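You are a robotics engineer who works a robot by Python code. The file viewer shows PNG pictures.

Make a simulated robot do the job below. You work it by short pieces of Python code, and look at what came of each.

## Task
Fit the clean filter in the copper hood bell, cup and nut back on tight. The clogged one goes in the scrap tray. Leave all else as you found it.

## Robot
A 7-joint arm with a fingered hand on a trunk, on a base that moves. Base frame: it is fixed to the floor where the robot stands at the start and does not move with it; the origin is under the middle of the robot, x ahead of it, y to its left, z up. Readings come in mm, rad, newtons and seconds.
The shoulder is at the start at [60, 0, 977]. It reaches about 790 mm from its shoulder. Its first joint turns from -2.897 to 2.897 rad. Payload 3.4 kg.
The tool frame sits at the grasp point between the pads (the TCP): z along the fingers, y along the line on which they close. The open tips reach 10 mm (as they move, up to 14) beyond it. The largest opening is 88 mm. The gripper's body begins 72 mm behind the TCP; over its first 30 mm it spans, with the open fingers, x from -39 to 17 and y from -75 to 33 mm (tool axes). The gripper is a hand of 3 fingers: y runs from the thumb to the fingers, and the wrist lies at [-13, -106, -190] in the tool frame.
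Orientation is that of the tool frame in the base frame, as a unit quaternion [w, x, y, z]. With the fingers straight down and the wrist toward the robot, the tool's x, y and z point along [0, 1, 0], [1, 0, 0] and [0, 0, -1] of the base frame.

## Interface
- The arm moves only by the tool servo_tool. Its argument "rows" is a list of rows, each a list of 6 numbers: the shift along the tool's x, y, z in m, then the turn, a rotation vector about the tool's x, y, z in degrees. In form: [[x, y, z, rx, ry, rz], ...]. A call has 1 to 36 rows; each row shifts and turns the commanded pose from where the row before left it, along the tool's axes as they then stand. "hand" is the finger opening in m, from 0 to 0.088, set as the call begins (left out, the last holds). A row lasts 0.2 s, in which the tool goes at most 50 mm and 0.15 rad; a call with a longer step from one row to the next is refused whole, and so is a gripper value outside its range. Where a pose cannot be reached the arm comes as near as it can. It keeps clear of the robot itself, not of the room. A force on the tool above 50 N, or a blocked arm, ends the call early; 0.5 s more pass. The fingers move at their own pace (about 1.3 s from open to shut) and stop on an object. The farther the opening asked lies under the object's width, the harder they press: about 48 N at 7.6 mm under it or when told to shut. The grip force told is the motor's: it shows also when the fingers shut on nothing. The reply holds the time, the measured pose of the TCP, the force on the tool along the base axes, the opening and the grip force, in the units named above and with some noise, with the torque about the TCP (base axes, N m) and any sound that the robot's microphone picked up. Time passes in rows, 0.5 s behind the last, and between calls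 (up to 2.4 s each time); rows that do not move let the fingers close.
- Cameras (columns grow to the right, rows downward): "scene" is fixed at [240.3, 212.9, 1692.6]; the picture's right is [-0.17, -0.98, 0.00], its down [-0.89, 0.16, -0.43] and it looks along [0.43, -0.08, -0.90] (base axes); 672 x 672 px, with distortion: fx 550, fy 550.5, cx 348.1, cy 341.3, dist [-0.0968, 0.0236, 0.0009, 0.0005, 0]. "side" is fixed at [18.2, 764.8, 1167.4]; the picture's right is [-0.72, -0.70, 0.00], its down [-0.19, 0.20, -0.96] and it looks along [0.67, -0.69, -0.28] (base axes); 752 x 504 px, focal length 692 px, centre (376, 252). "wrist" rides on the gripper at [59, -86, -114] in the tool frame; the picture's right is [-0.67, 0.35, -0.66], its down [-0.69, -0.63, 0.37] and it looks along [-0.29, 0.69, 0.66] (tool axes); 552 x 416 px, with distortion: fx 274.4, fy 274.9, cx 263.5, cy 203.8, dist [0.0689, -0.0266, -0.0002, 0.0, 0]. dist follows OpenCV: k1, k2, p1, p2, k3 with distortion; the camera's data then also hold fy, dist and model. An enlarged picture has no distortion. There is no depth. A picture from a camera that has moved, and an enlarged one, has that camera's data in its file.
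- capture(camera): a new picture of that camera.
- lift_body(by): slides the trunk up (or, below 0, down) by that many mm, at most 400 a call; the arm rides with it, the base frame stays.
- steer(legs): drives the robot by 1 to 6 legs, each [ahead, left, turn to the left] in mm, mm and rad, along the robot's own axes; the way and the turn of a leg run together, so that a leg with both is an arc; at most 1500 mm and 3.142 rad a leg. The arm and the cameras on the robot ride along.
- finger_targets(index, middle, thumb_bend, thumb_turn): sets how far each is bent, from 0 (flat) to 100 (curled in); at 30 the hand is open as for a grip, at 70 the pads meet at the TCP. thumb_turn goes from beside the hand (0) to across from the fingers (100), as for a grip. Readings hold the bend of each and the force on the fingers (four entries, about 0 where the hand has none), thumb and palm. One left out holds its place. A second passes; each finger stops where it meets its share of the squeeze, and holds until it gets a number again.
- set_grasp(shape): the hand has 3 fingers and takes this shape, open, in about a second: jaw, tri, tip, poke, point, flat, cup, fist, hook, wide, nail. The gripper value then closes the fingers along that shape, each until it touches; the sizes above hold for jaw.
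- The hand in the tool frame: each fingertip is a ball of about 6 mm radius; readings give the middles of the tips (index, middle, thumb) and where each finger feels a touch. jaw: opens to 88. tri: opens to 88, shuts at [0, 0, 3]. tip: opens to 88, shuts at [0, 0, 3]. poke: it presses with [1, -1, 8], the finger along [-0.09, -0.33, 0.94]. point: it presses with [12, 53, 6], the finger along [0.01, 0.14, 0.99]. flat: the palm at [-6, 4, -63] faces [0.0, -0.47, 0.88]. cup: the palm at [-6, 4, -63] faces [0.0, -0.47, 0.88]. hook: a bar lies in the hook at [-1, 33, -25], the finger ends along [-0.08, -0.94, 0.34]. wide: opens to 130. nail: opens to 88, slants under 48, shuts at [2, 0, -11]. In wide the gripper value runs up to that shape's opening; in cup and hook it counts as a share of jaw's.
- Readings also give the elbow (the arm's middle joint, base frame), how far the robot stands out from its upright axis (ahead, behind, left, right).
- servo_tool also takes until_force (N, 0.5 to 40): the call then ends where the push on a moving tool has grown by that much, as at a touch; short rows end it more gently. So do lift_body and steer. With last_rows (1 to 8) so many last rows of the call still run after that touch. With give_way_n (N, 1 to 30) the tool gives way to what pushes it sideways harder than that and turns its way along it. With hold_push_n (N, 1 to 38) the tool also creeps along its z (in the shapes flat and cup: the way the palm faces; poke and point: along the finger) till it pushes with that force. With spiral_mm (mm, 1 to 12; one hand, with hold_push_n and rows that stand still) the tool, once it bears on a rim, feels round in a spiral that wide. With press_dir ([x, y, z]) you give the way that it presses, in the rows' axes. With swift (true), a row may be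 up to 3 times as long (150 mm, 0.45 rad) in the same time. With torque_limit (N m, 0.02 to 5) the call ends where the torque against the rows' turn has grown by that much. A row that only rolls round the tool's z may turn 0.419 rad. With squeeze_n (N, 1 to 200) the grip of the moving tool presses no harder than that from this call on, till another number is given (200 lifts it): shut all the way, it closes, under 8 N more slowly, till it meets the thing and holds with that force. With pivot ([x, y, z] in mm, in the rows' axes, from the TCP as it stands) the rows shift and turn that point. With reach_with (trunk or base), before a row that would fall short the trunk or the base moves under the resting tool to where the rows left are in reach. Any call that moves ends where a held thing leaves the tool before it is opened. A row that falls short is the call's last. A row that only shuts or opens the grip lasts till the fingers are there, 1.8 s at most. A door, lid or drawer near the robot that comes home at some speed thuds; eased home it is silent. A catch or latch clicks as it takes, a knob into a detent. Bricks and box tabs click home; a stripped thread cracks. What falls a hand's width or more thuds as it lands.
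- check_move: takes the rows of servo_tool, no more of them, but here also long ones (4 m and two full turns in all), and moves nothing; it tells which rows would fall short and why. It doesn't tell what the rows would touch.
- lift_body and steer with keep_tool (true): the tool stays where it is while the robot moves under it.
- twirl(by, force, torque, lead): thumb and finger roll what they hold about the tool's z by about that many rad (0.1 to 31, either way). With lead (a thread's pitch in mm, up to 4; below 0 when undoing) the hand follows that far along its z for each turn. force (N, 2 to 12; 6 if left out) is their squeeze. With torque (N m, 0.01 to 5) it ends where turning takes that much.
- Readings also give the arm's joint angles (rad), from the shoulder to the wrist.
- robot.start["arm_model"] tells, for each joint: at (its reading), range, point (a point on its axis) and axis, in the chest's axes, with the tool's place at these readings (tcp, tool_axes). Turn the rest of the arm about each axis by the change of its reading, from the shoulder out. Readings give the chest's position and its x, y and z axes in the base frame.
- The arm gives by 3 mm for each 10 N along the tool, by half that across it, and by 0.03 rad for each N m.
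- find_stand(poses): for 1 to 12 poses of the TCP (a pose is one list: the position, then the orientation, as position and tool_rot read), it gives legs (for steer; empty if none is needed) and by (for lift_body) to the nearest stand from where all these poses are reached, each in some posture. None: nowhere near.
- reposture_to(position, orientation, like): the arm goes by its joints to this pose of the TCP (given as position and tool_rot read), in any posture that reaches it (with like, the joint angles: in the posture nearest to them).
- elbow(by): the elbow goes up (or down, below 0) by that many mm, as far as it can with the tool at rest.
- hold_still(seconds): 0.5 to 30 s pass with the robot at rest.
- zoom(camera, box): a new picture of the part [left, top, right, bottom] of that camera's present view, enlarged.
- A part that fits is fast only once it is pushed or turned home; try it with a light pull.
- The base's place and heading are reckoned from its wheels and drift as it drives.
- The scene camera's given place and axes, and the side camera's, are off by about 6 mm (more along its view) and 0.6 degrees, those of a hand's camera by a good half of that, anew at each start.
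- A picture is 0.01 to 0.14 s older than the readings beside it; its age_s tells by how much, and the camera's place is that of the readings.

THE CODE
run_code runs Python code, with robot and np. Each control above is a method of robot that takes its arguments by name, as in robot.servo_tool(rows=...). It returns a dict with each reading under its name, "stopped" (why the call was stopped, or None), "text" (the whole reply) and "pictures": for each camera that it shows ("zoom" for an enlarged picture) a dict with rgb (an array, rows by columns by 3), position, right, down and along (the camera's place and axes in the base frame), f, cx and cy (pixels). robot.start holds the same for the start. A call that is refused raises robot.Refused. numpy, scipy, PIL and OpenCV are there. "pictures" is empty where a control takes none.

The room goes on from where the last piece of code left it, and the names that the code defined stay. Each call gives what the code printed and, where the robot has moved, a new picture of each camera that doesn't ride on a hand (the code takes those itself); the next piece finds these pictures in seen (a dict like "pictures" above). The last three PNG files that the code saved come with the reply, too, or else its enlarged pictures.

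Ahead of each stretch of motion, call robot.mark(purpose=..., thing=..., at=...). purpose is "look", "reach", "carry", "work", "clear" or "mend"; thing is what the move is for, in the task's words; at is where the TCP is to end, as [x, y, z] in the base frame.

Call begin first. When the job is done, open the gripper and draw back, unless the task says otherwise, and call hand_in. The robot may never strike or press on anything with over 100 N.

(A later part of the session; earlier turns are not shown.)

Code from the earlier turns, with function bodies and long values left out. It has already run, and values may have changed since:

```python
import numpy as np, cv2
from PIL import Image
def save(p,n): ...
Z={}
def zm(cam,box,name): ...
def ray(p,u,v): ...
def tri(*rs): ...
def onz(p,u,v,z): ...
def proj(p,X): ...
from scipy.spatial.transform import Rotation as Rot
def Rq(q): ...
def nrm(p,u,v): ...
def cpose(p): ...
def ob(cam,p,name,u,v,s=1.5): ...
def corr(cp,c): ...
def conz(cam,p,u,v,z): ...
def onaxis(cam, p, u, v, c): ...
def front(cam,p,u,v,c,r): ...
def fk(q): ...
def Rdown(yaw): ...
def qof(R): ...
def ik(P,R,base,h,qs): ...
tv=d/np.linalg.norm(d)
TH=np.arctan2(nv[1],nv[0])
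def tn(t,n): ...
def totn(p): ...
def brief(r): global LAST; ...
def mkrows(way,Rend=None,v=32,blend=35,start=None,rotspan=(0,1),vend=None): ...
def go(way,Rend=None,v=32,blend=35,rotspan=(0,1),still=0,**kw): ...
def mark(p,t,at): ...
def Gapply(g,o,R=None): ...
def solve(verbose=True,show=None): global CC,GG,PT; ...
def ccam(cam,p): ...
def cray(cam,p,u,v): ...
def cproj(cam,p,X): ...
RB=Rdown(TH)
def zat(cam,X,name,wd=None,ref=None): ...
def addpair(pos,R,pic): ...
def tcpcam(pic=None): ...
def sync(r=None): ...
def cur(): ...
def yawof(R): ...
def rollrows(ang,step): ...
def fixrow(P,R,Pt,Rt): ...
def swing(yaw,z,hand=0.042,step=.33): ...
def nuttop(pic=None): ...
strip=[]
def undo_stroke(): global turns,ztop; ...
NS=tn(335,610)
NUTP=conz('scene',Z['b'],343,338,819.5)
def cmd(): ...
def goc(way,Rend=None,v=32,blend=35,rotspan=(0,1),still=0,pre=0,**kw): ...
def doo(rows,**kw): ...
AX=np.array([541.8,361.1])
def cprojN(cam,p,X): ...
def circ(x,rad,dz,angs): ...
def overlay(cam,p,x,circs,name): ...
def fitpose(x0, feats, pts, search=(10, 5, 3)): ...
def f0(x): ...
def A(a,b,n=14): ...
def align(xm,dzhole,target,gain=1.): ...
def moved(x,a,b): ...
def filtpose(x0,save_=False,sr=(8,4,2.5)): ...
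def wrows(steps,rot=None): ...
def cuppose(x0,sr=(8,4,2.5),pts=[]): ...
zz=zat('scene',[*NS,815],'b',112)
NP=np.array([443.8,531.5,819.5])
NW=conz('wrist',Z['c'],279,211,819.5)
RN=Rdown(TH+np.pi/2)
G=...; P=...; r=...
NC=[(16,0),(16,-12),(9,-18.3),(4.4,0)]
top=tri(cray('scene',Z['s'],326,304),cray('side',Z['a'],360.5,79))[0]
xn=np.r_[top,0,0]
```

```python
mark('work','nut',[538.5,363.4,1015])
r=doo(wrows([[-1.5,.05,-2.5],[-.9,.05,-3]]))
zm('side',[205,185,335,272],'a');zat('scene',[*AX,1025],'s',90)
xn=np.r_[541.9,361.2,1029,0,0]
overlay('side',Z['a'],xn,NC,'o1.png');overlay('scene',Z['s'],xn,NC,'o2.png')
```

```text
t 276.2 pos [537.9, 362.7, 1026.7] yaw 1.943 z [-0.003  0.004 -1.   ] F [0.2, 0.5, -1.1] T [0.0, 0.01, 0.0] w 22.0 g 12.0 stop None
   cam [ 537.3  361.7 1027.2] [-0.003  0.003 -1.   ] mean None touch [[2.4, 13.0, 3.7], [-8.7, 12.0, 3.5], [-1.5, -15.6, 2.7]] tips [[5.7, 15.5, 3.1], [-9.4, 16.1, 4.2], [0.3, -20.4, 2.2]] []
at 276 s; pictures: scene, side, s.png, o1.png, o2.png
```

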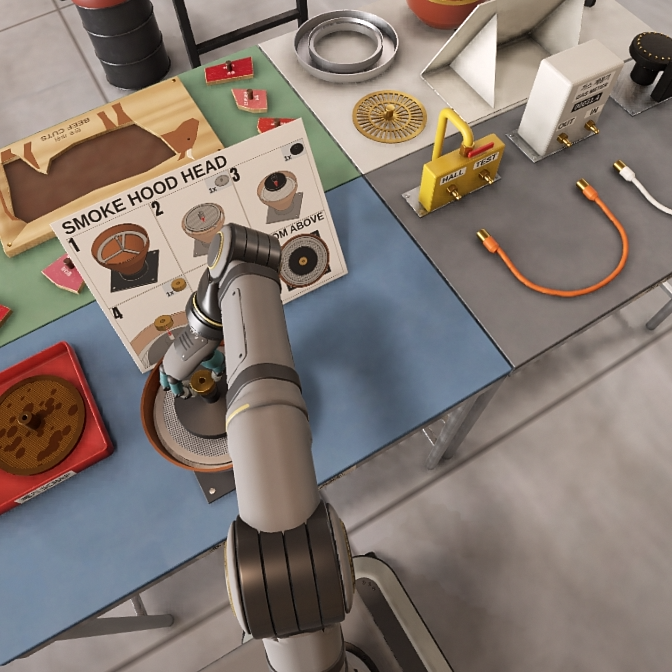

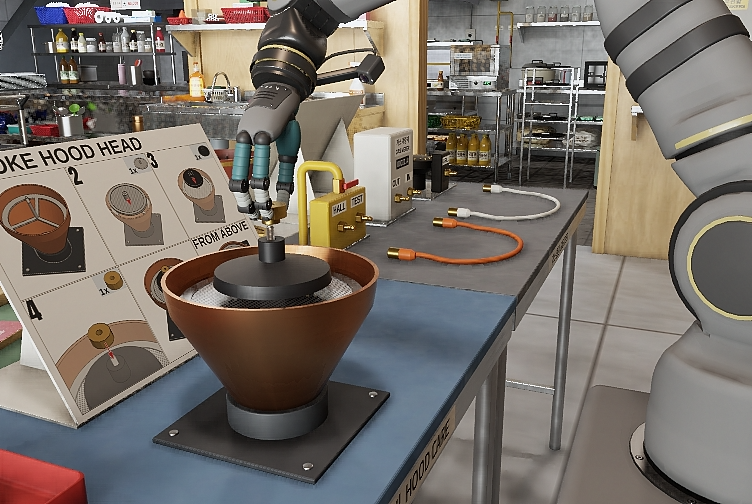

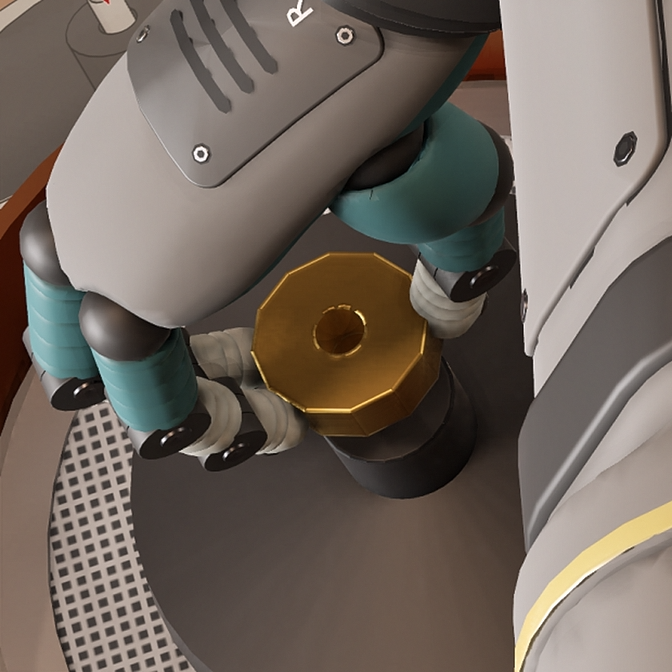

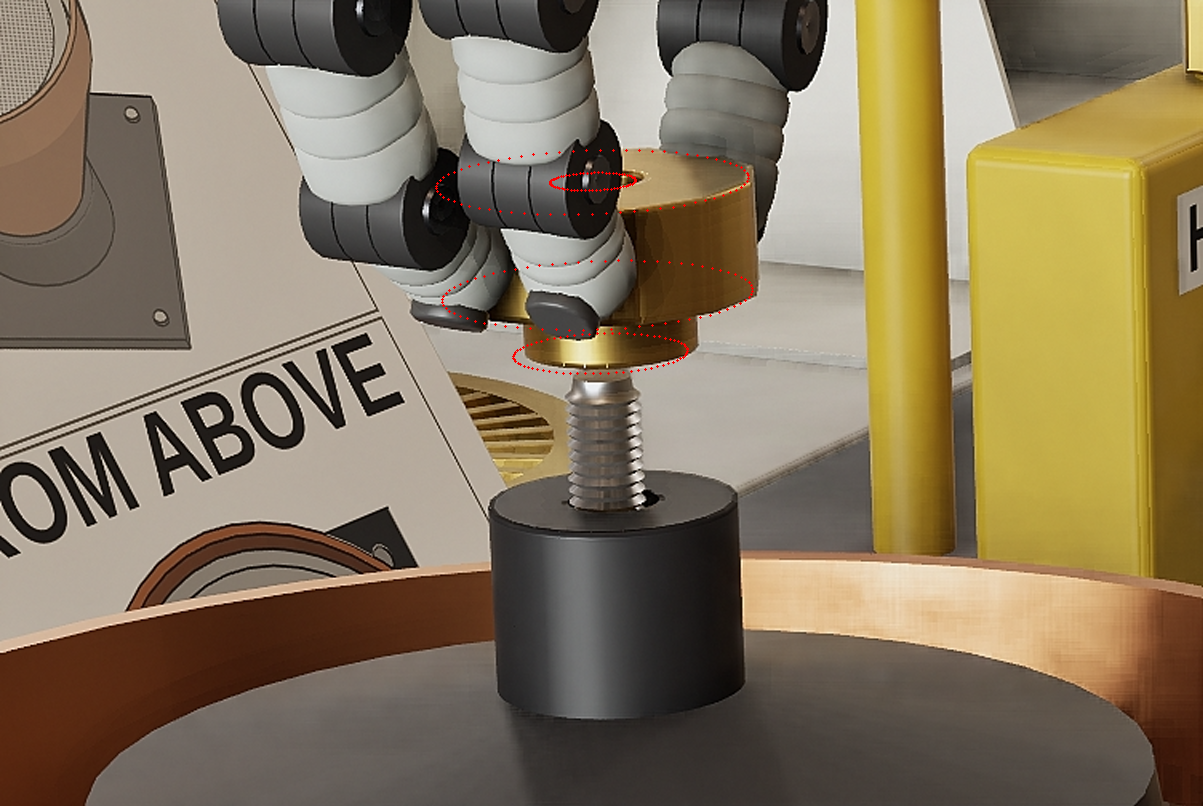

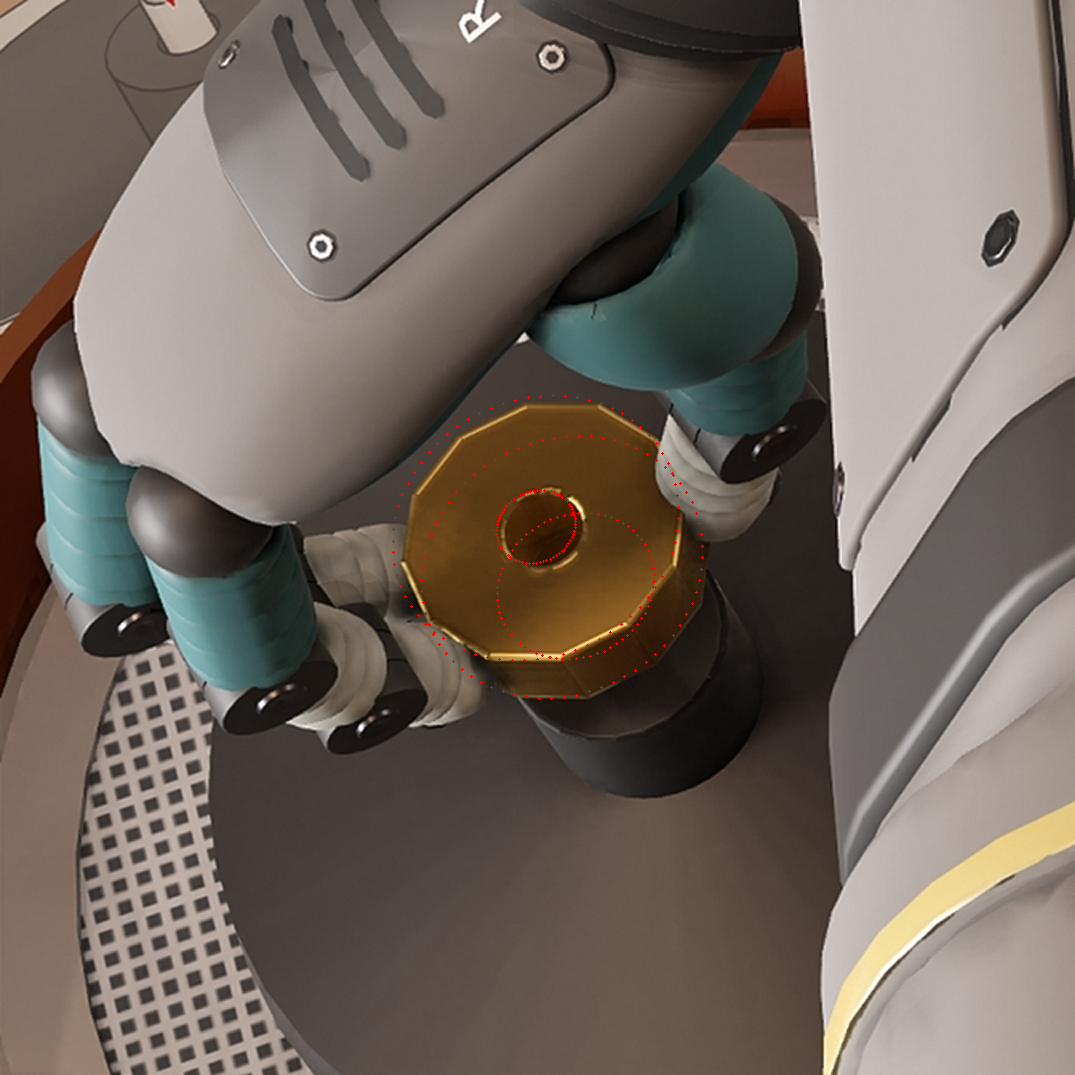

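```python
r=doo(wrows([[.4,.5,-1.5]]+[[0,0,-2]]*7),until_force=3.5)
zm('side',[205,185,335,272],'a');zat('scene',[*AX,1025],'s',90);print(cmd()[0]);print(r['text'])
```

```text
t 278.4 pos [538.6, 363.2, 1015.5] yaw 1.943 z [-0.003  0.004 -1.   ] F [-2.8, 0.1, -0.1] T [0.04, 0.01, -0.02] w 22.7 g 12.0 stop stopped in row 8: the force on the tool changed by as much as was asked; the commanded pose now lies on the row's line, as far along as the tool got
   cam [ 537.4  362.  1015.9] [-0.003  0.003 -1.   ] mean None touch [[3.8, 12.6, 3.2], [-9.6, 12.0, 4.7], [-1.0, -16.4, 2.1]] tips [[5.7, 15.5, 3.1], [-9.4, 16.1, 4.2], [0.3, -20.4, 2.2]] []
[ 538.40231347  363.86958868 1015.15557444]
t: 278.4
position: [538.6, 363.2, 1015.5]
tool_rot: [-0.001, -0.185, 0.983, 0.002]
wrist_force: [-2.8, 0.1, -0.1]
wrist_torque: [0.04, 0.01, -0.02]
gripper_width: 22.7
grasp_force: 12.0
shape: jaw
bend: [62.0, 61.0, 57.0, 100.0]
finger forces: [7.6, 5.5, 0.0, 0.0, 11.8, 0.1]
fingertips: [[5.7, 15.5, 3.1], [-9.4, 16.1, 4.2], [0.3, -20.4, 2.2]]
touch: [[3.8, 12.6, 3.2], [-9.6, 12.0, 4.7], [-1.0, -16.4, 2.1]]
joint angles: [0.466, 0.476, 0.148, 1.377, 0.541, 1.534, -1.984]
elbow: [283.0, 254.8, 1254.5]
joints allow a turn about the tool's z of: [1.571, -0.873]
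trunk travel left (down, up): [-513.0, 77.0]
robot x, y, heading: [77.9, 239.5, 0.375]
stands out: [534.0, 275.0, 274.0, 276.0]
chest position: [75.3, 240.4, 1040.7]
chest axes: [[0.9315, 0.3636, 0.0005], [-0.3636, 0.9315, -0.0004], [-0.0006, 0.0002, 1.0]]
stopped in row 8: the force on the tool changed by as much as was asked; the commanded pose now lies on the row's line, as far along as the tool got
at 278 s; pictures: scene, side, a.png, s.png
```

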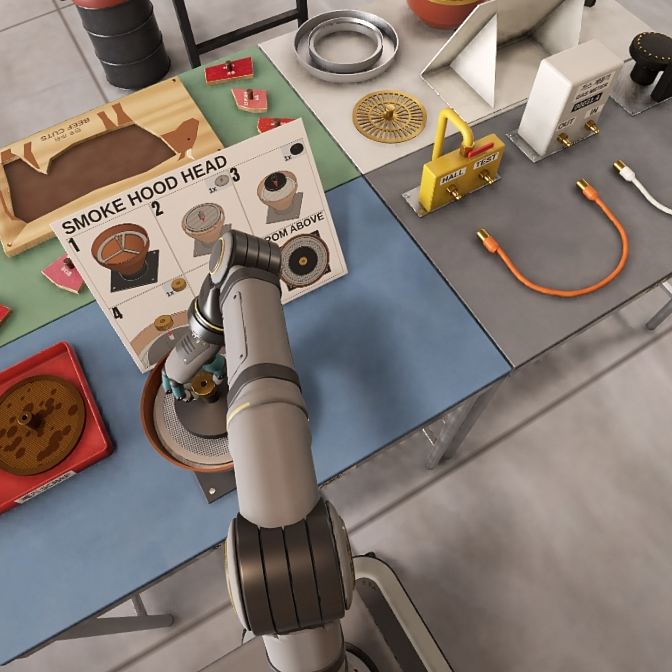

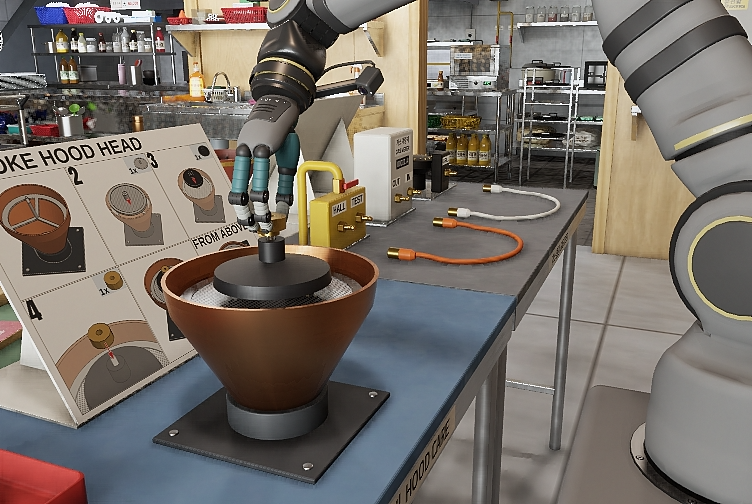

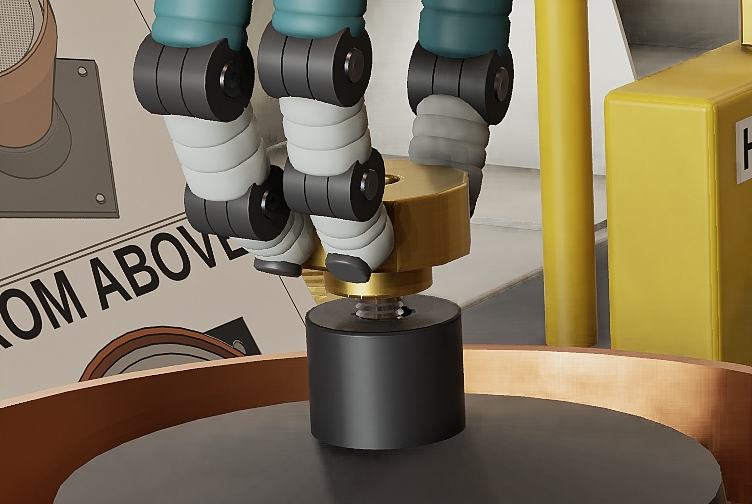

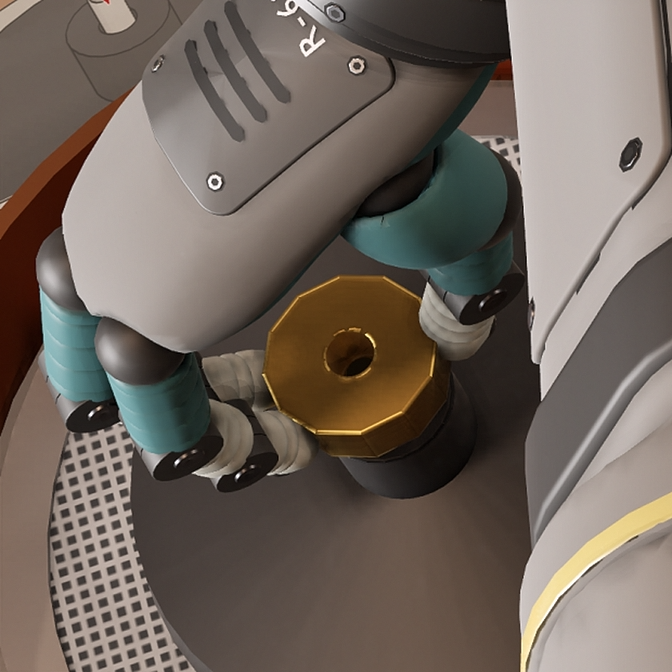

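```python
PIV=[-2.3,-1.5,0.];AXR=np.array([541.0,362.4])
def neck():
    z=robot.zoom(camera='side',box=[205,185,335,272])['pictures']['zoom'];strip.append(np.array(z['rgb']).astype(np.uint8)[120:360,260:500])
strip=[];neck()
mark('work','nut',[543,361,1014.5])
r=doo(rollrows(np.pi,.14)+[[0.]*6]*2,pivot=PIV,hold_push_n=3,torque_limit=0.25);print(r['text']);neck()
Image.fromarray(np.hstack(strip)).save('strip.png')
```

```text
t 284.2 pos [544.4, 362.1, 1013.7] yaw -1.197 z [ 0.002 -0.002 -1.   ] F [1.4, 0.5, 2.2] T [0.0, -0.02, 0.03] w 22.6 g 11.6 stop None
   cam [ 545.3  361.3 1013.9] [ 0.002 -0.001 -1.   ] mean [1.9, 1.52, 2.53] touch [[3.5, 12.7, 2.9], [-9.2, 12.3, 2.7], [-0.3, -16.4, 1.7]] tips [[5.9, 14.8, 2.9], [-9.2, 15.6, 3.9], [1.5, -19.7, 2.2]] []
t: 284.2
position: [544.4, 362.1, 1013.7]
tool_rot: [0.001, 0.983, 0.186, 0.001]
wrist_force: [1.4, 0.5, 2.2]
mean force: [1.9, 1.52, 2.53]
wrist_torque: [0.0, -0.02, 0.03]
gripper_width: 22.6
grasp_force: 11.6
shape: jaw
bend: [62.0, 61.0, 57.0, 100.0]
finger forces: [7.2, 5.1, 0.1, 0.0, 11.9, 0.1]
fingertips: [[5.9, 14.8, 2.9], [-9.2, 15.6, 3.9], [1.5, -19.7, 2.2]]
touch: [[3.5, 12.7, 2.9], [-9.2, 12.3, 2.7], [-0.3, -16.4, 1.7]]
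joint angles: [0.168, 0.3, 0.346, 1.644, -0.752, 1.401, 1.944]
elbow: [235.8, 295.4, 1279.7]
joints allow a turn about the tool's z of: [1.047, -1.222]
trunk travel left (down, up): [-513.0, 77.0]
robot x, y, heading: [77.9, 239.5, 0.375]
stands out: [556.0, 275.0, 274.0, 276.0]
chest position: [75.6, 240.8, 1040.7]
chest axes: [[0.9316, 0.3636, 0.0001], [-0.3636, 0.9316, -0.0006], [-0.0003, 0.0006, 1.0]]
at 284 s; pictures: scene, side, strip.png
```

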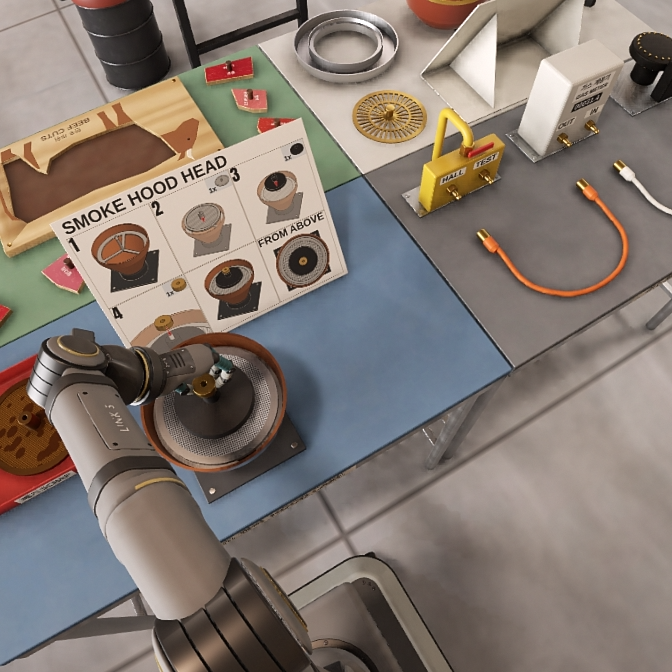

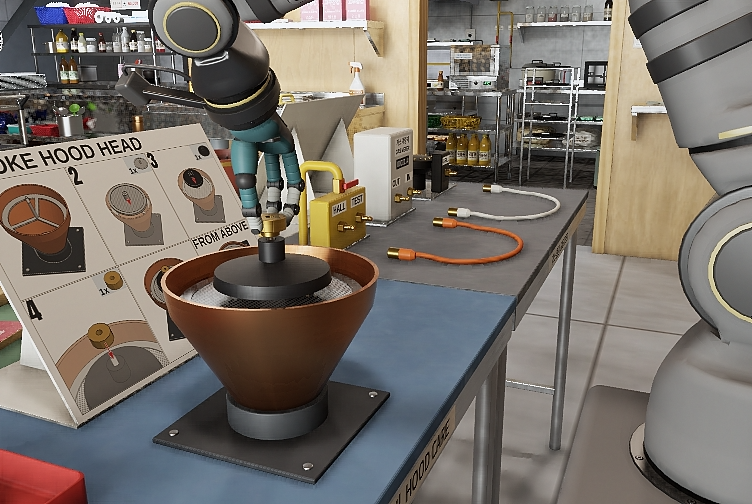

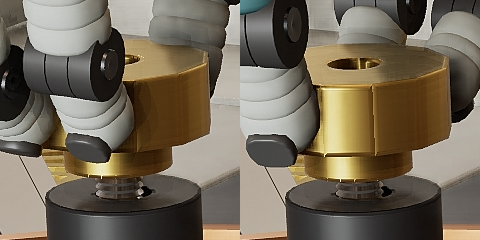

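```python
ztop=1017.1;done=0.5
def swing2(yaw,z,hand=0.045):
    P,R=cmd();y0=yawof(R);rows=[[0.]*6]+rollrows(-(yaw-y0),.33)
    Re=R@Rot.from_euler('z',-(yaw-y0)).as_matrix();Rt=Rdown(yaw)
    rows.append(fixrow(P,Re,np.r_[AXR-(Rt@np.array(PIV))[:2],z],Rt))
    return doo(rows,hand=hand)
STEP=.25
def do_stroke(lim=.25,sq=12):
    global ztop,done,STEP
    mark('work','nut',[543,362,ztop-3.6])
    swing2(TH+np.pi/2,ztop-3)
    def rows(): return [[0.]*6]+rollrows(np.pi,STEP)
    try: r=doo(rows(),pivot=PIV,hand=0,squeeze_n=sq,torque_limit=lim)
    except robot.Refused as e:
        print('refused',e);STEP=.14;r=doo(rows(),pivot=PIV,hand=0,squeeze_n=sq,torque_limit=lim)
    a=TH+np.pi/2-yawof(cur()[1]);done+=a/2/np.pi;ztop-=1.2*a/2/np.pi;neck();print('   turns',round(done,2))
    return r
for k in range(3):
    r=do_stroke()
    if r['stopped']: break
Image.fromarray(np.hstack(strip)).save('strip.png')
```

```text
t 289.0 pos [537.7, 362.2, 1014.7] yaw 1.941 z [-0.002  0.002 -1.   ] F [0.0, 0.4, -0.1] T [0.01, 0.01, 0.03] w 44.1 g 0.0 stop None
   cam [ 537.2  361.6 1013.8] [-0.001  0.003 -1.   ] mean None touch None tips [[4.8, 27.5, 3.3], [-9.0, 28.2, 3.7], [-0.1, -28.4, 2.2]] []
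t 293.7 pos [544.4, 361.7, 1014.4] yaw -1.201 z [-0.002 -0.002 -1.   ] F [-1.4, 3.1, -0.4] T [-0.01, -0.01, 0.03] w 21.3 g 12.4 stop None
   cam [ 545.   364.  1013.9] [-0.001 -0.001 -1.   ] mean None touch [[3.1, 13.0, 3.1], [-8.1, 12.6, 2.8], [-1.1, -16.5, 3.6]] tips [[5.2, 14.9, 3.3], [-9.2, 15.6, 3.0], [0.0, -20.1, 3.0]] []
   turns 1.0
t 298.1 pos [538.0, 361.6, 1012.1] yaw 1.941 z [ 0.  0. -1.] F [0.1, 0.2, 0.0] T [-0.02, -0.03, -0.03] w 44.0 g 0.0 stop None
   cam [ 538.   362.  1011.6] [-0.001  0.    -1.   ] mean None touch None tips [[5.3, 27.9, 2.3], [-8.5, 29.2, 3.3], [0.1, -29.2, 2.8]] []
t 302.8 pos [543.2, 363.3, 1011.1] yaw -1.199 z [-0.002  0.002 -1.   ] F [-2.0, 3.4, 0.3] T [0.01, 0.01, -0.01] w 22.5 g 11.9 stop None
   cam [ 544.6  363.2 1011.8] [-0.001  0.001 -1.   ] mean None touch [[2.6, 11.4, 3.1], [-8.8, 12.3, 3.4], [-0.2, -16.3, 2.7]] tips [[4.3, 14.4, 2.9], [-10.6, 17.3, 2.6], [0.5, -18.2, 2.1]] []
   turns 1.5
t 307.2 pos [537.6, 361.5, 1012.3] yaw 1.937 z [-0.002  0.002 -1.   ] F [0.2, 0.4, 0.3] T [-0.01, 0.03, 0.01] w 43.5 g 0.1 stop None
   cam [ 539.2  360.7 1012.1] [-0.003  0.003 -1.   ] mean None touch None tips [[5.1, 28.8, 2.9], [-9.7, 28.6, 3.6], [0.1, -29.4, 2.8]] []
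t 311.9 pos [544.0, 363.0, 1012.9] yaw -1.203 z [ 0.002 -0.002 -1.   ] F [2.8, 3.6, -0.3] T [0.0, 0.01, 0.01] w 21.6 g 12.2 stop None
   cam [ 545.4  362.3 1012. ] [ 0.002 -0.    -1.   ] mean None touch [[3.2, 12.0, 3.3], [-9.0, 12.7, 2.4], [-1.4, -16.0, 2.7]] tips [[4.5, 14.8, 3.3], [-9.9, 16.8, 3.0], [0.3, -19.2, 2.5]] []
   turns 2.0
at 312 s; pictures: scene, side, strip.png
```

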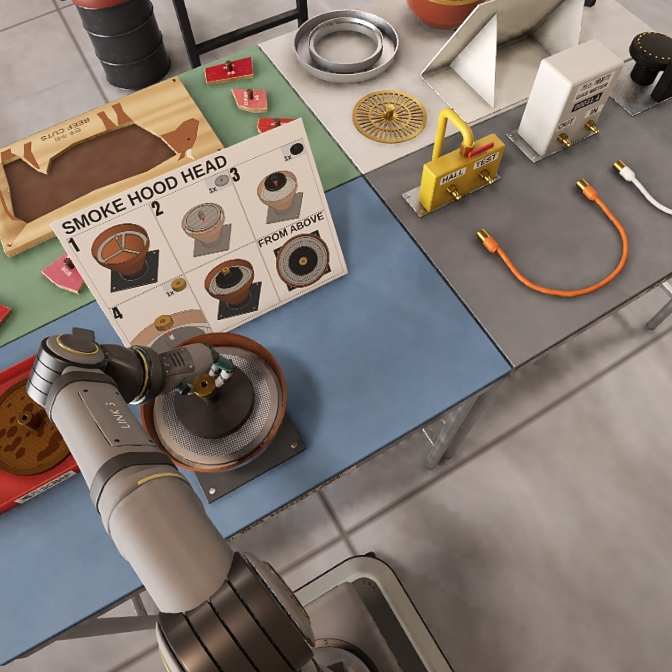

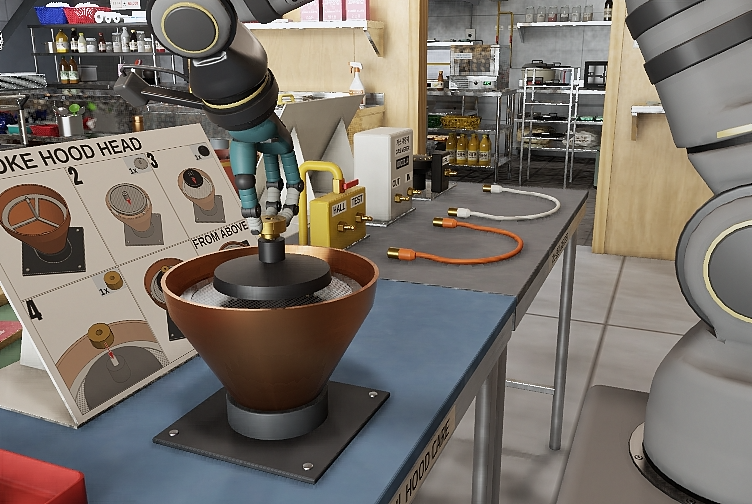

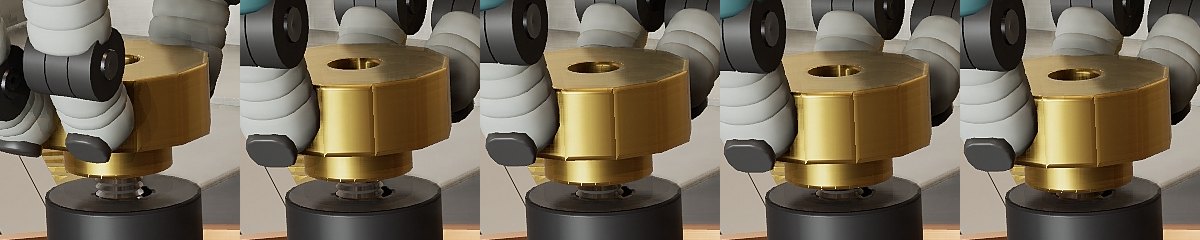

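```python
strip=strip[-1:]
for k in range(3):
    r=do_stroke()
    if r['stopped']: break
Image.fromarray(np.hstack(strip)).save('strip.png');zm('side',[205,185,335,272],'a')
```

```text
t 317.0 pos [538.3, 363.3, 1012.5] yaw 1.937 z [-0.002 -0.    -1.   ] F [-0.4, -0.3, 0.1] T [0.0, 0.01, -0.02] w 45.4 g 0.0 stop None
   cam [ 539.2  362.  1012.5] [-0.002  0.    -1.   ] mean None touch None tips [[4.2, 27.4, 2.8], [-9.2, 28.7, 3.1], [-0.2, -30.0, 2.6]] []
t 321.7 pos [544.0, 363.0, 1011.9] yaw -1.205 z [-0.001 -0.004 -1.   ] F [1.5, 1.5, -0.8] T [0.01, 0.03, 0.03] w 21.5 g 12.4 stop None
   cam [ 544.8  362.  1011.3] [-0.001 -0.004 -1.   ] mean None touch [[2.7, 13.0, 3.4], [-8.6, 12.6, 4.4], [-0.6, -15.2, 2.9]] tips [[5.6, 15.9, 2.3], [-8.9, 16.2, 3.8], [-0.1, -19.7, 2.9]] []
   turns 2.5
t 326.3 pos [538.9, 362.4, 1012.1] yaw 1.933 z [-0.001  0.006 -1.   ] F [0.8, 0.7, 0.5] T [0.0, 0.01, 0.02] w 43.5 g 0.0 stop None
   cam [ 537.9  361.6 1012.6] [-0.     0.008 -1.   ] mean None touch None tips [[5.4, 28.2, 3.0], [-9.9, 28.4, 4.8], [0.6, -29.5, 2.5]] []
t 330.8 pos [544.0, 363.3, 1011.9] yaw -1.203 z [ 0.003  0.007 -1.   ] F [0.4, 1.4, 1.0] T [-0.01, 0.0, 0.01] w 22.0 g 8.2 stop None
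   cam [ 545.1  362.5 1012.5] [ 0.001  0.006 -1.   ] mean None touch [[2.8, 12.8, 2.5], [-9.1, 13.8, 3.3], [-0.4, -16.8, 2.5]] tips [[4.5, 16.0, 2.7], [-9.8, 16.7, 3.3], [1.1, -19.5, 3.4]] []
   turns 3.0
t 335.2 pos [537.2, 363.5, 1010.9] yaw 1.935 z [-0.006 -0.003 -1.   ] F [0.6, 0.5, 0.1] T [0.0, -0.01, 0.01] w 43.6 g 0.1 stop None
   cam [ 536.3  361.3 1012. ] [-0.007 -0.001 -1.   ] mean None touch None tips [[4.8, 28.1, 1.9], [-10.3, 27.6, 3.6], [-0.6, -29.2, 2.7]] []
t 340.0 pos [543.9, 362.2, 1010.1] yaw -1.207 z [-0.001 -0.004 -1.   ] F [4.2, 0.4, -0.9] T [-0.03, -0.01, 0.02] w 22.3 g 11.7 stop None
   cam [ 545.1  361.8 1010.4] [-0.001 -0.003 -1.   ] mean None touch [[4.3, 11.5, 3.3], [-9.2, 12.1, 4.0], [-0.7, -16.1, 2.6]] tips [[6.5, 15.6, 2.9], [-8.6, 15.7, 3.4], [-0.6, -20.0, 1.5]] []
   turns 3.5
at 340 s; pictures: scene, side, strip.png, a.png
```

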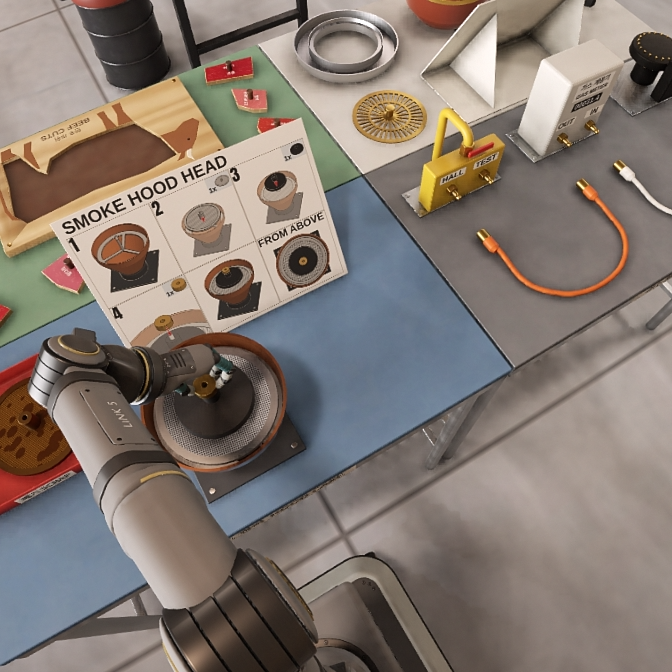

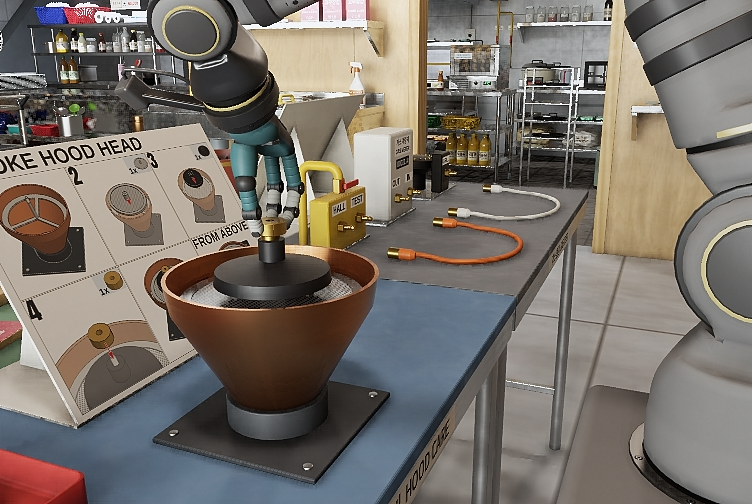

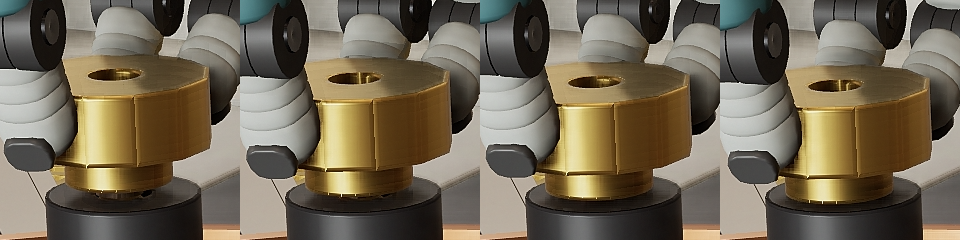

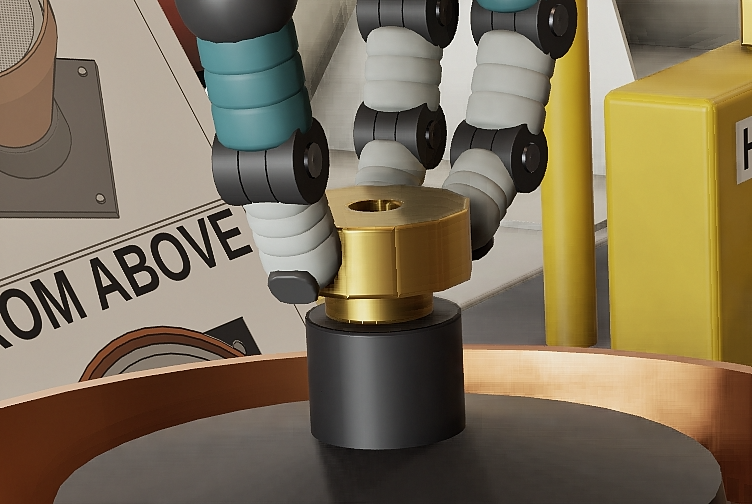

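```python
mark('work','nut',[543,362,1009.6])
swing2(TH+1.95,1009.8)
r=doo([[0.]*6]+[[0,0,0,0,0,4.]]+[[0,0,0,0,0,7.]]*30,pivot=PIV,hand=0,squeeze_n=30,torque_limit=0.35);print(r['text'])
zm('side',[205,185,335,272],'a');zat('wrist',[*AX,1010],'c',140)
```

```text
t 344.6 pos [539.0, 361.5, 1010.8] yaw 2.32 z [ 0.  0. -1.] F [-0.3, 0.5, -0.7] T [0.04, 0.02, 0.0] w 45.2 g 0.1 stop None
   cam [ 539.6  360.8 1009.2] [ 0.001  0.001 -1.   ] mean None touch None tips [[5.2, 27.9, 3.0], [-10.7, 28.3, 3.1], [-0.6, -30.0, 3.0]] []
t 352.5 pos [539.7, 361.6, 1010.3] yaw -1.419 z [-0.002 -0.004 -1.   ] F [-13.1, 1.7, -0.3] T [0.04, 0.04, 0.07] w 16.3 g 29.8 stop None
   cam [ 541.3  360.9 1010. ] [-0.002 -0.003 -1.   ] mean None touch [[4.4, 12.4, 3.0], [-8.7, 10.6, 3.1], [2.0, -16.9, 3.2]] tips [[4.8, 15.7, 2.9], [-11.0, 12.3, 2.8], [1.2, -20.0, 3.3]] []
t: 352.5
position: [539.7, 361.6, 1010.3]
tool_rot: [0.002, 0.997, 0.076, -0.001]
wrist_force: [-13.1, 1.7, -0.3]
wrist_torque: [0.04, 0.04, 0.07]
gripper_width: 16.3
grasp_force: 29.8
shape: jaw
bend: [61.0, 65.0, 58.0, 100.0]
finger forces: [21.0, 9.1, 0.0, 0.0, 30.0, 0.1]
fingertips: [[4.8, 15.7, 2.9], [-11.0, 12.3, 2.8], [1.2, -20.0, 3.3]]
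touch: [[4.4, 12.4, 3.0], [-8.7, 10.6, 3.1], [2.0, -16.9, 3.2]]
joint angles: [0.215, 0.403, 0.421, 1.536, -0.744, 1.562, 2.119]
elbow: [262.2, 296.4, 1268.3]
joints allow a turn about the tool's z of: [0.873, -1.396]
trunk travel left (down, up): [-514.0, 76.0]
robot x, y, heading: [77.9, 239.6, 0.375]
stands out: [575.0, 275.0, 274.0, 276.0]
chest position: [74.7, 240.5, 1040.4]
chest axes: [[0.9315, 0.3637, 0.0017], [-0.3637, 0.9315, -0.0013], [-0.002, 0.0006, 1.0]]
at 352 s; pictures: scene, side, a.png, c.png
```

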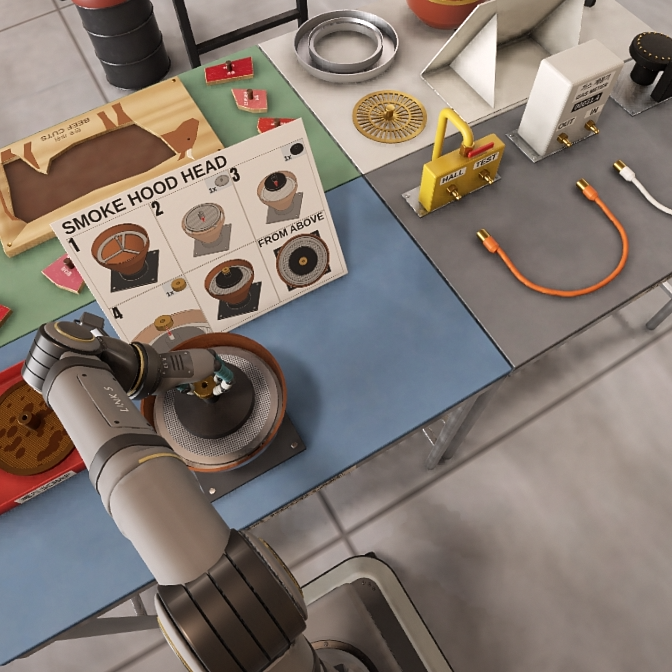

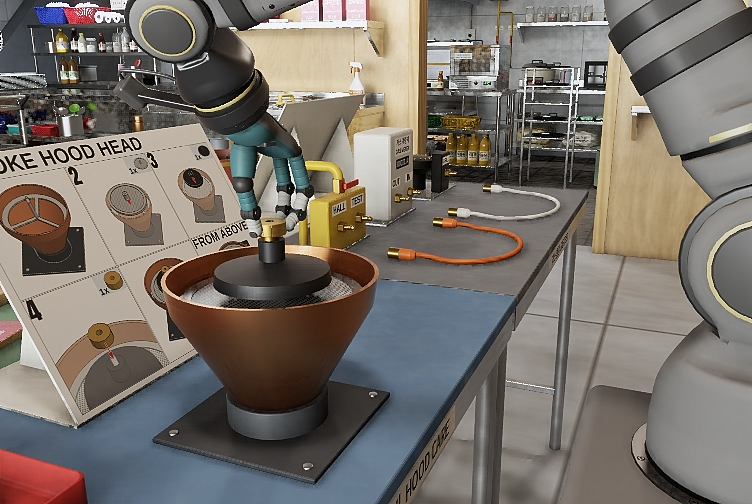

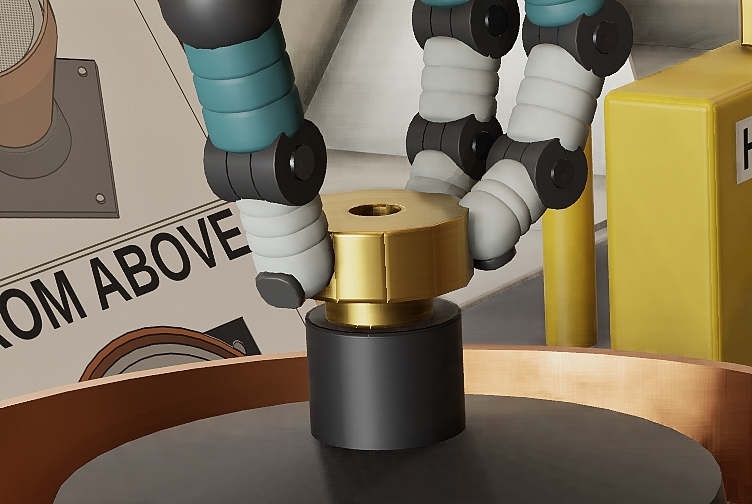

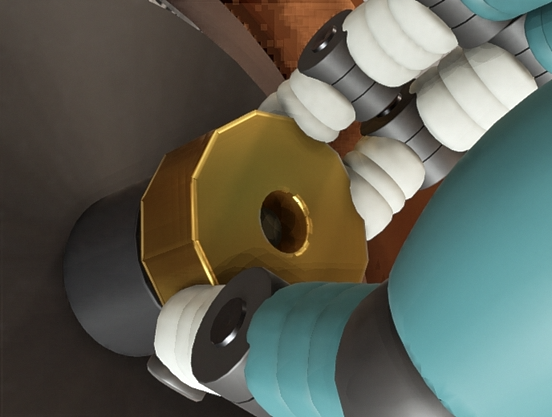

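```python
PIV=[-1.6,-1.8,0.]
mark('work','nut',[542,363,1009.6])
swing2(TH+0.8,1009.6)
zm('side',[205,185,335,272],'b');y0=yawof(cur()[1])
r=doo([[0.]*6]*2+[[0,0,0,0,0,4.5]]*28,pivot=PIV,hand=0,squeeze_n=30,torque_limit=0.35);print(r['text']);print('turned',y0-yawof(cur()[1]))
zm('side',[205,185,335,272],'a');zat('wrist',[*AX,1010],'c',140)
```

```text
t 356.8 pos [541.0, 364.0, 1009.6] yaw 1.17 z [ 0.003  0.005 -1.   ] F [0.7, -0.3, -0.4] T [0.01, 0.04, 0.02] w 45.2 g 0.1 stop None
   cam [ 542.2  363.6 1010.5] [ 0.004  0.005 -1.   ] mean None touch None tips [[4.8, 28.7, 4.0], [-9.6, 28.0, 3.1], [-0.7, -29.6, 1.7]] []
t 363.6 pos [541.8, 361.3, 1009.1] yaw -0.064 z [ 0.006  0.008 -1.   ] F [-2.2, -5.1, 0.3] T [0.01, 0.03, 0.37] w 18.4 g 29.8 stop stopped in row 19: the torque grew by the amount asked; the commanded pose is now the measured one
   cam [ 543.4  360.8 1008.6] [ 0.008  0.009 -1.   ] mean None touch [[1.2, 13.5, 2.8], [-9.1, 9.5, 2.1], [-1.6, -15.9, 1.8]] tips [[1.6, 17.4, 2.7], [-10.9, 13.6, 1.3], [-3.6, -19.1, 1.8]] []
t: 363.6
position: [541.8, 361.3, 1009.1]
tool_rot: [-0.001, 0.729, 0.684, 0.005]
wrist_force: [-2.2, -5.1, 0.3]
wrist_torque: [0.01, 0.03, 0.37]
gripper_width: 18.4
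grasp_force: 29.8
shape: jaw
bend: [61.0, 64.0, 60.0, 100.0]
finger forces: [26.6, 6.6, 0.1, 0.0, 32.7, 0.0]
fingertips: [[1.6, 17.4, 2.7], [-10.9, 13.6, 1.3], [-3.6, -19.1, 1.8]]
touch: [[1.2, 13.5, 2.8], [-9.1, 9.5, 2.1], [-1.6, -15.9, 1.8]]
joint angles: [0.417, -0.051, 0.333, 2.066, -0.379, 0.534, 0.628]
elbow: [154.7, 273.6, 1299.4]
joints allow a turn about the tool's z of: [2.269, 0.0]
trunk travel left (down, up): [-514.0, 76.0]
robot x, y, heading: [77.9, 239.6, 0.375]
stands out: [518.0, 275.0, 274.0, 276.0]
chest position: [75.3, 239.7, 1040.6]
chest axes: [[0.9315, 0.3637, 0.001], [-0.3637, 0.9315, 0.0], [-0.0009, -0.0004, 1.0]]
stopped in row 19: the torque grew by the amount asked; the commanded pose is now the measured one
turned 1.230420287773681
at 364 s; pictures: scene, side, b.png, a.png, c.png
```

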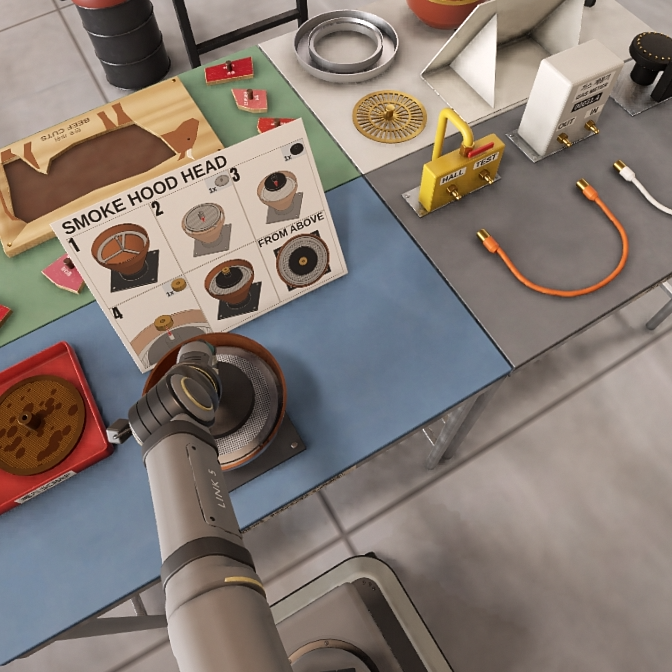

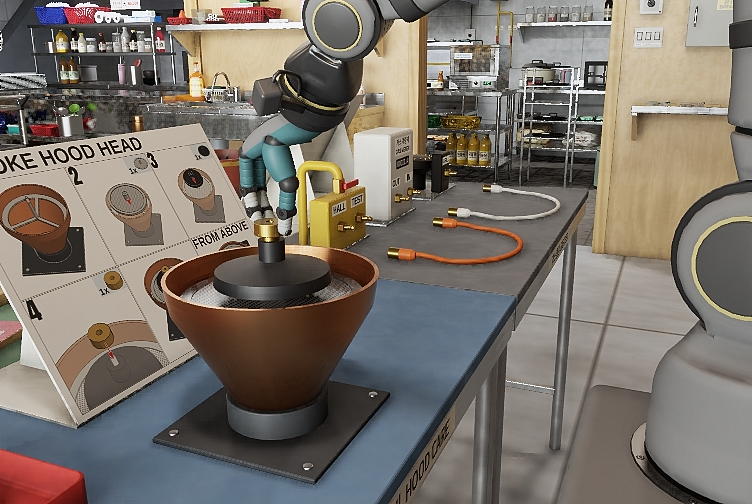

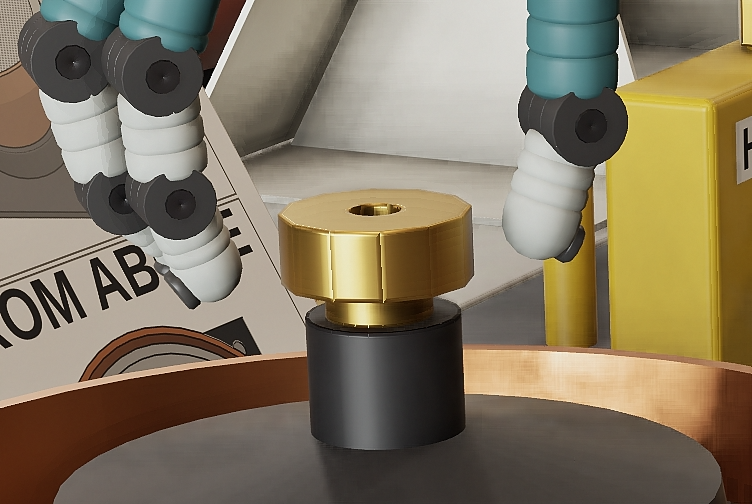

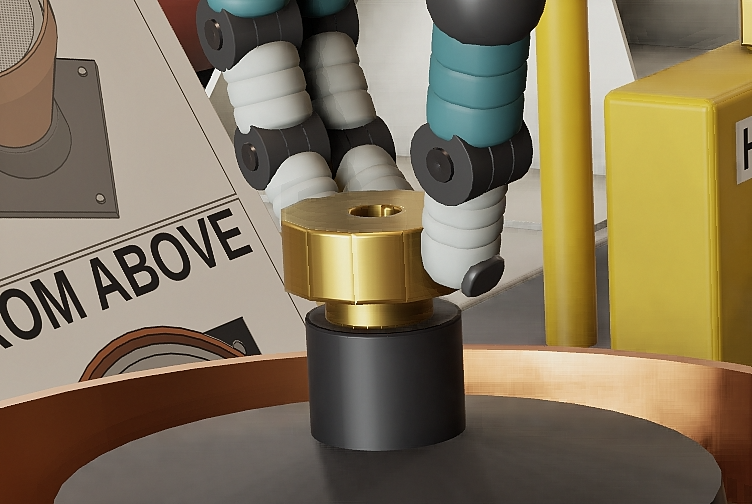

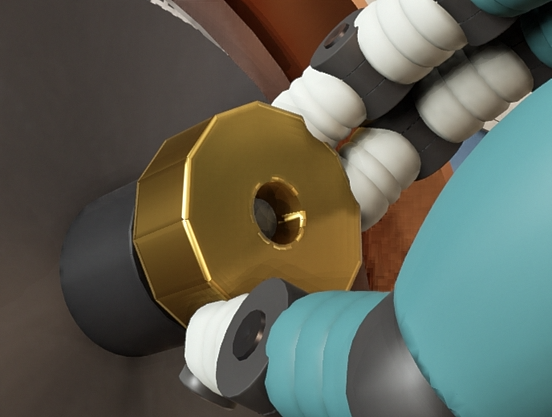

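```python
E0=np.array(Z['e']['rgb']).astype(np.uint8)
E1=np.array(robot.zoom(camera='side',box=[215,205,335,310])['pictures']['zoom']['rgb']).astype(np.uint8)
im=np.hstack([E0[40:290,255:455],E1[40:290,255:455]]);im=cv2.resize(im,None,fx=3.2,fy=3.2,interpolation=cv2.INTER_CUBIC)
for y in range(0,800,50): cv2.line(im,(0,y),(1400,y),(255,0,0),1)
Image.fromarray(im).save('cmp.png')
```

```text
at 364 s; pictures: cmp.png
```

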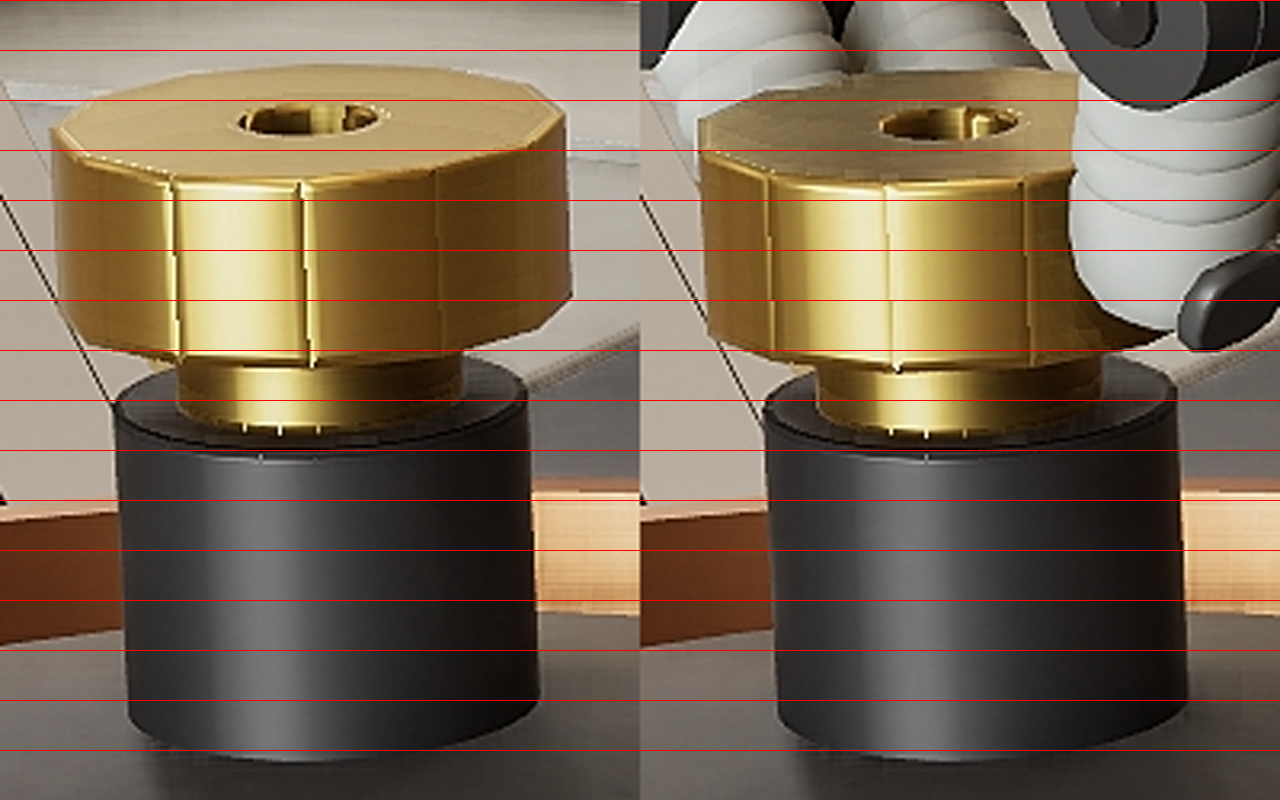

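```python
mark('work','nut',[542,361,1009])
y0=yawof(cur()[1])
r=doo([[0,0,0,0,0,2.]]*14,pivot=PIV,torque_limit=0.18);print(r['text']);print('turned',y0-yawof(cur()[1]))
E2=np.array(robot.zoom(camera='side',box=[215,205,335,310])['pictures']['zoom']['rgb']).astype(np.uint8)
im=np.hstack([E1[40:290,255:455],E2[40:290,255:455]]);im=cv2.resize(im,None,fx=3.2,fy=3.2,interpolation=cv2.INTER_CUBIC)
for y in range(0,800,50): cv2.line(im,(0,y),(1400,y),(255,0,0),1)
Image.fromarray(im).save('cmp.png')
```

```text
t 367.2 pos [539.6, 354.3, 1009.0] yaw -0.559 z [ 0.005  0.003 -1.   ] F [-11.9, -14.2, -0.5] T [-0.03, -0.05, 0.19] w 15.4 g 30.0 stop None
   cam [ 541.7  354.6 1009.8] [ 0.008  0.003 -1.   ] mean None touch [[7.0, 10.8, 2.5], [-5.8, 5.1, 2.1], [-5.4, -13.0, 1.5]] tips [[6.1, 14.0, 3.5], [-8.8, 7.8, 0.2], [-6.5, -15.4, 0.9]] []
t: 367.2
position: [539.6, 354.3, 1009.0]
tool_rot: [0.0, 0.875, 0.485, 0.003]
wrist_force: [-11.9, -14.2, -0.5]
wrist_torque: [-0.03, -0.05, 0.19]
gripper_width: 15.4
grasp_force: 30.0
shape: jaw
bend: [63.0, 70.0, 60.0, 100.0]
finger forces: [18.3, 2.9, 0.0, 0.0, 32.6, 0.1]
fingertips: [[6.1, 14.0, 3.5], [-8.8, 7.8, 0.2], [-6.5, -15.4, 0.9]]
touch: [[7.0, 10.8, 2.5], [-5.8, 5.1, 2.1], [-5.4, -13.0, 1.5]]
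joint angles: [0.353, 0.052, 0.412, 1.965, -0.74, 0.878, 1.4]
elbow: [174.9, 276.1, 1300.5]
joints allow a turn about the tool's z of: [1.745, -0.524]
trunk travel left (down, up): [-514.0, 76.0]
robot x, y, heading: [77.8, 239.5, 0.375]
stands out: [508.0, 275.0, 274.0, 276.0]
chest position: [75.2, 237.9, 1040.4]
chest axes: [[0.9316, 0.3636, 0.0026], [-0.3636, 0.9316, 0.0006], [-0.0022, -0.0016, 1.0]]
turned 0.4960747383497344
at 367 s; pictures: scene, side, cmp.png
```

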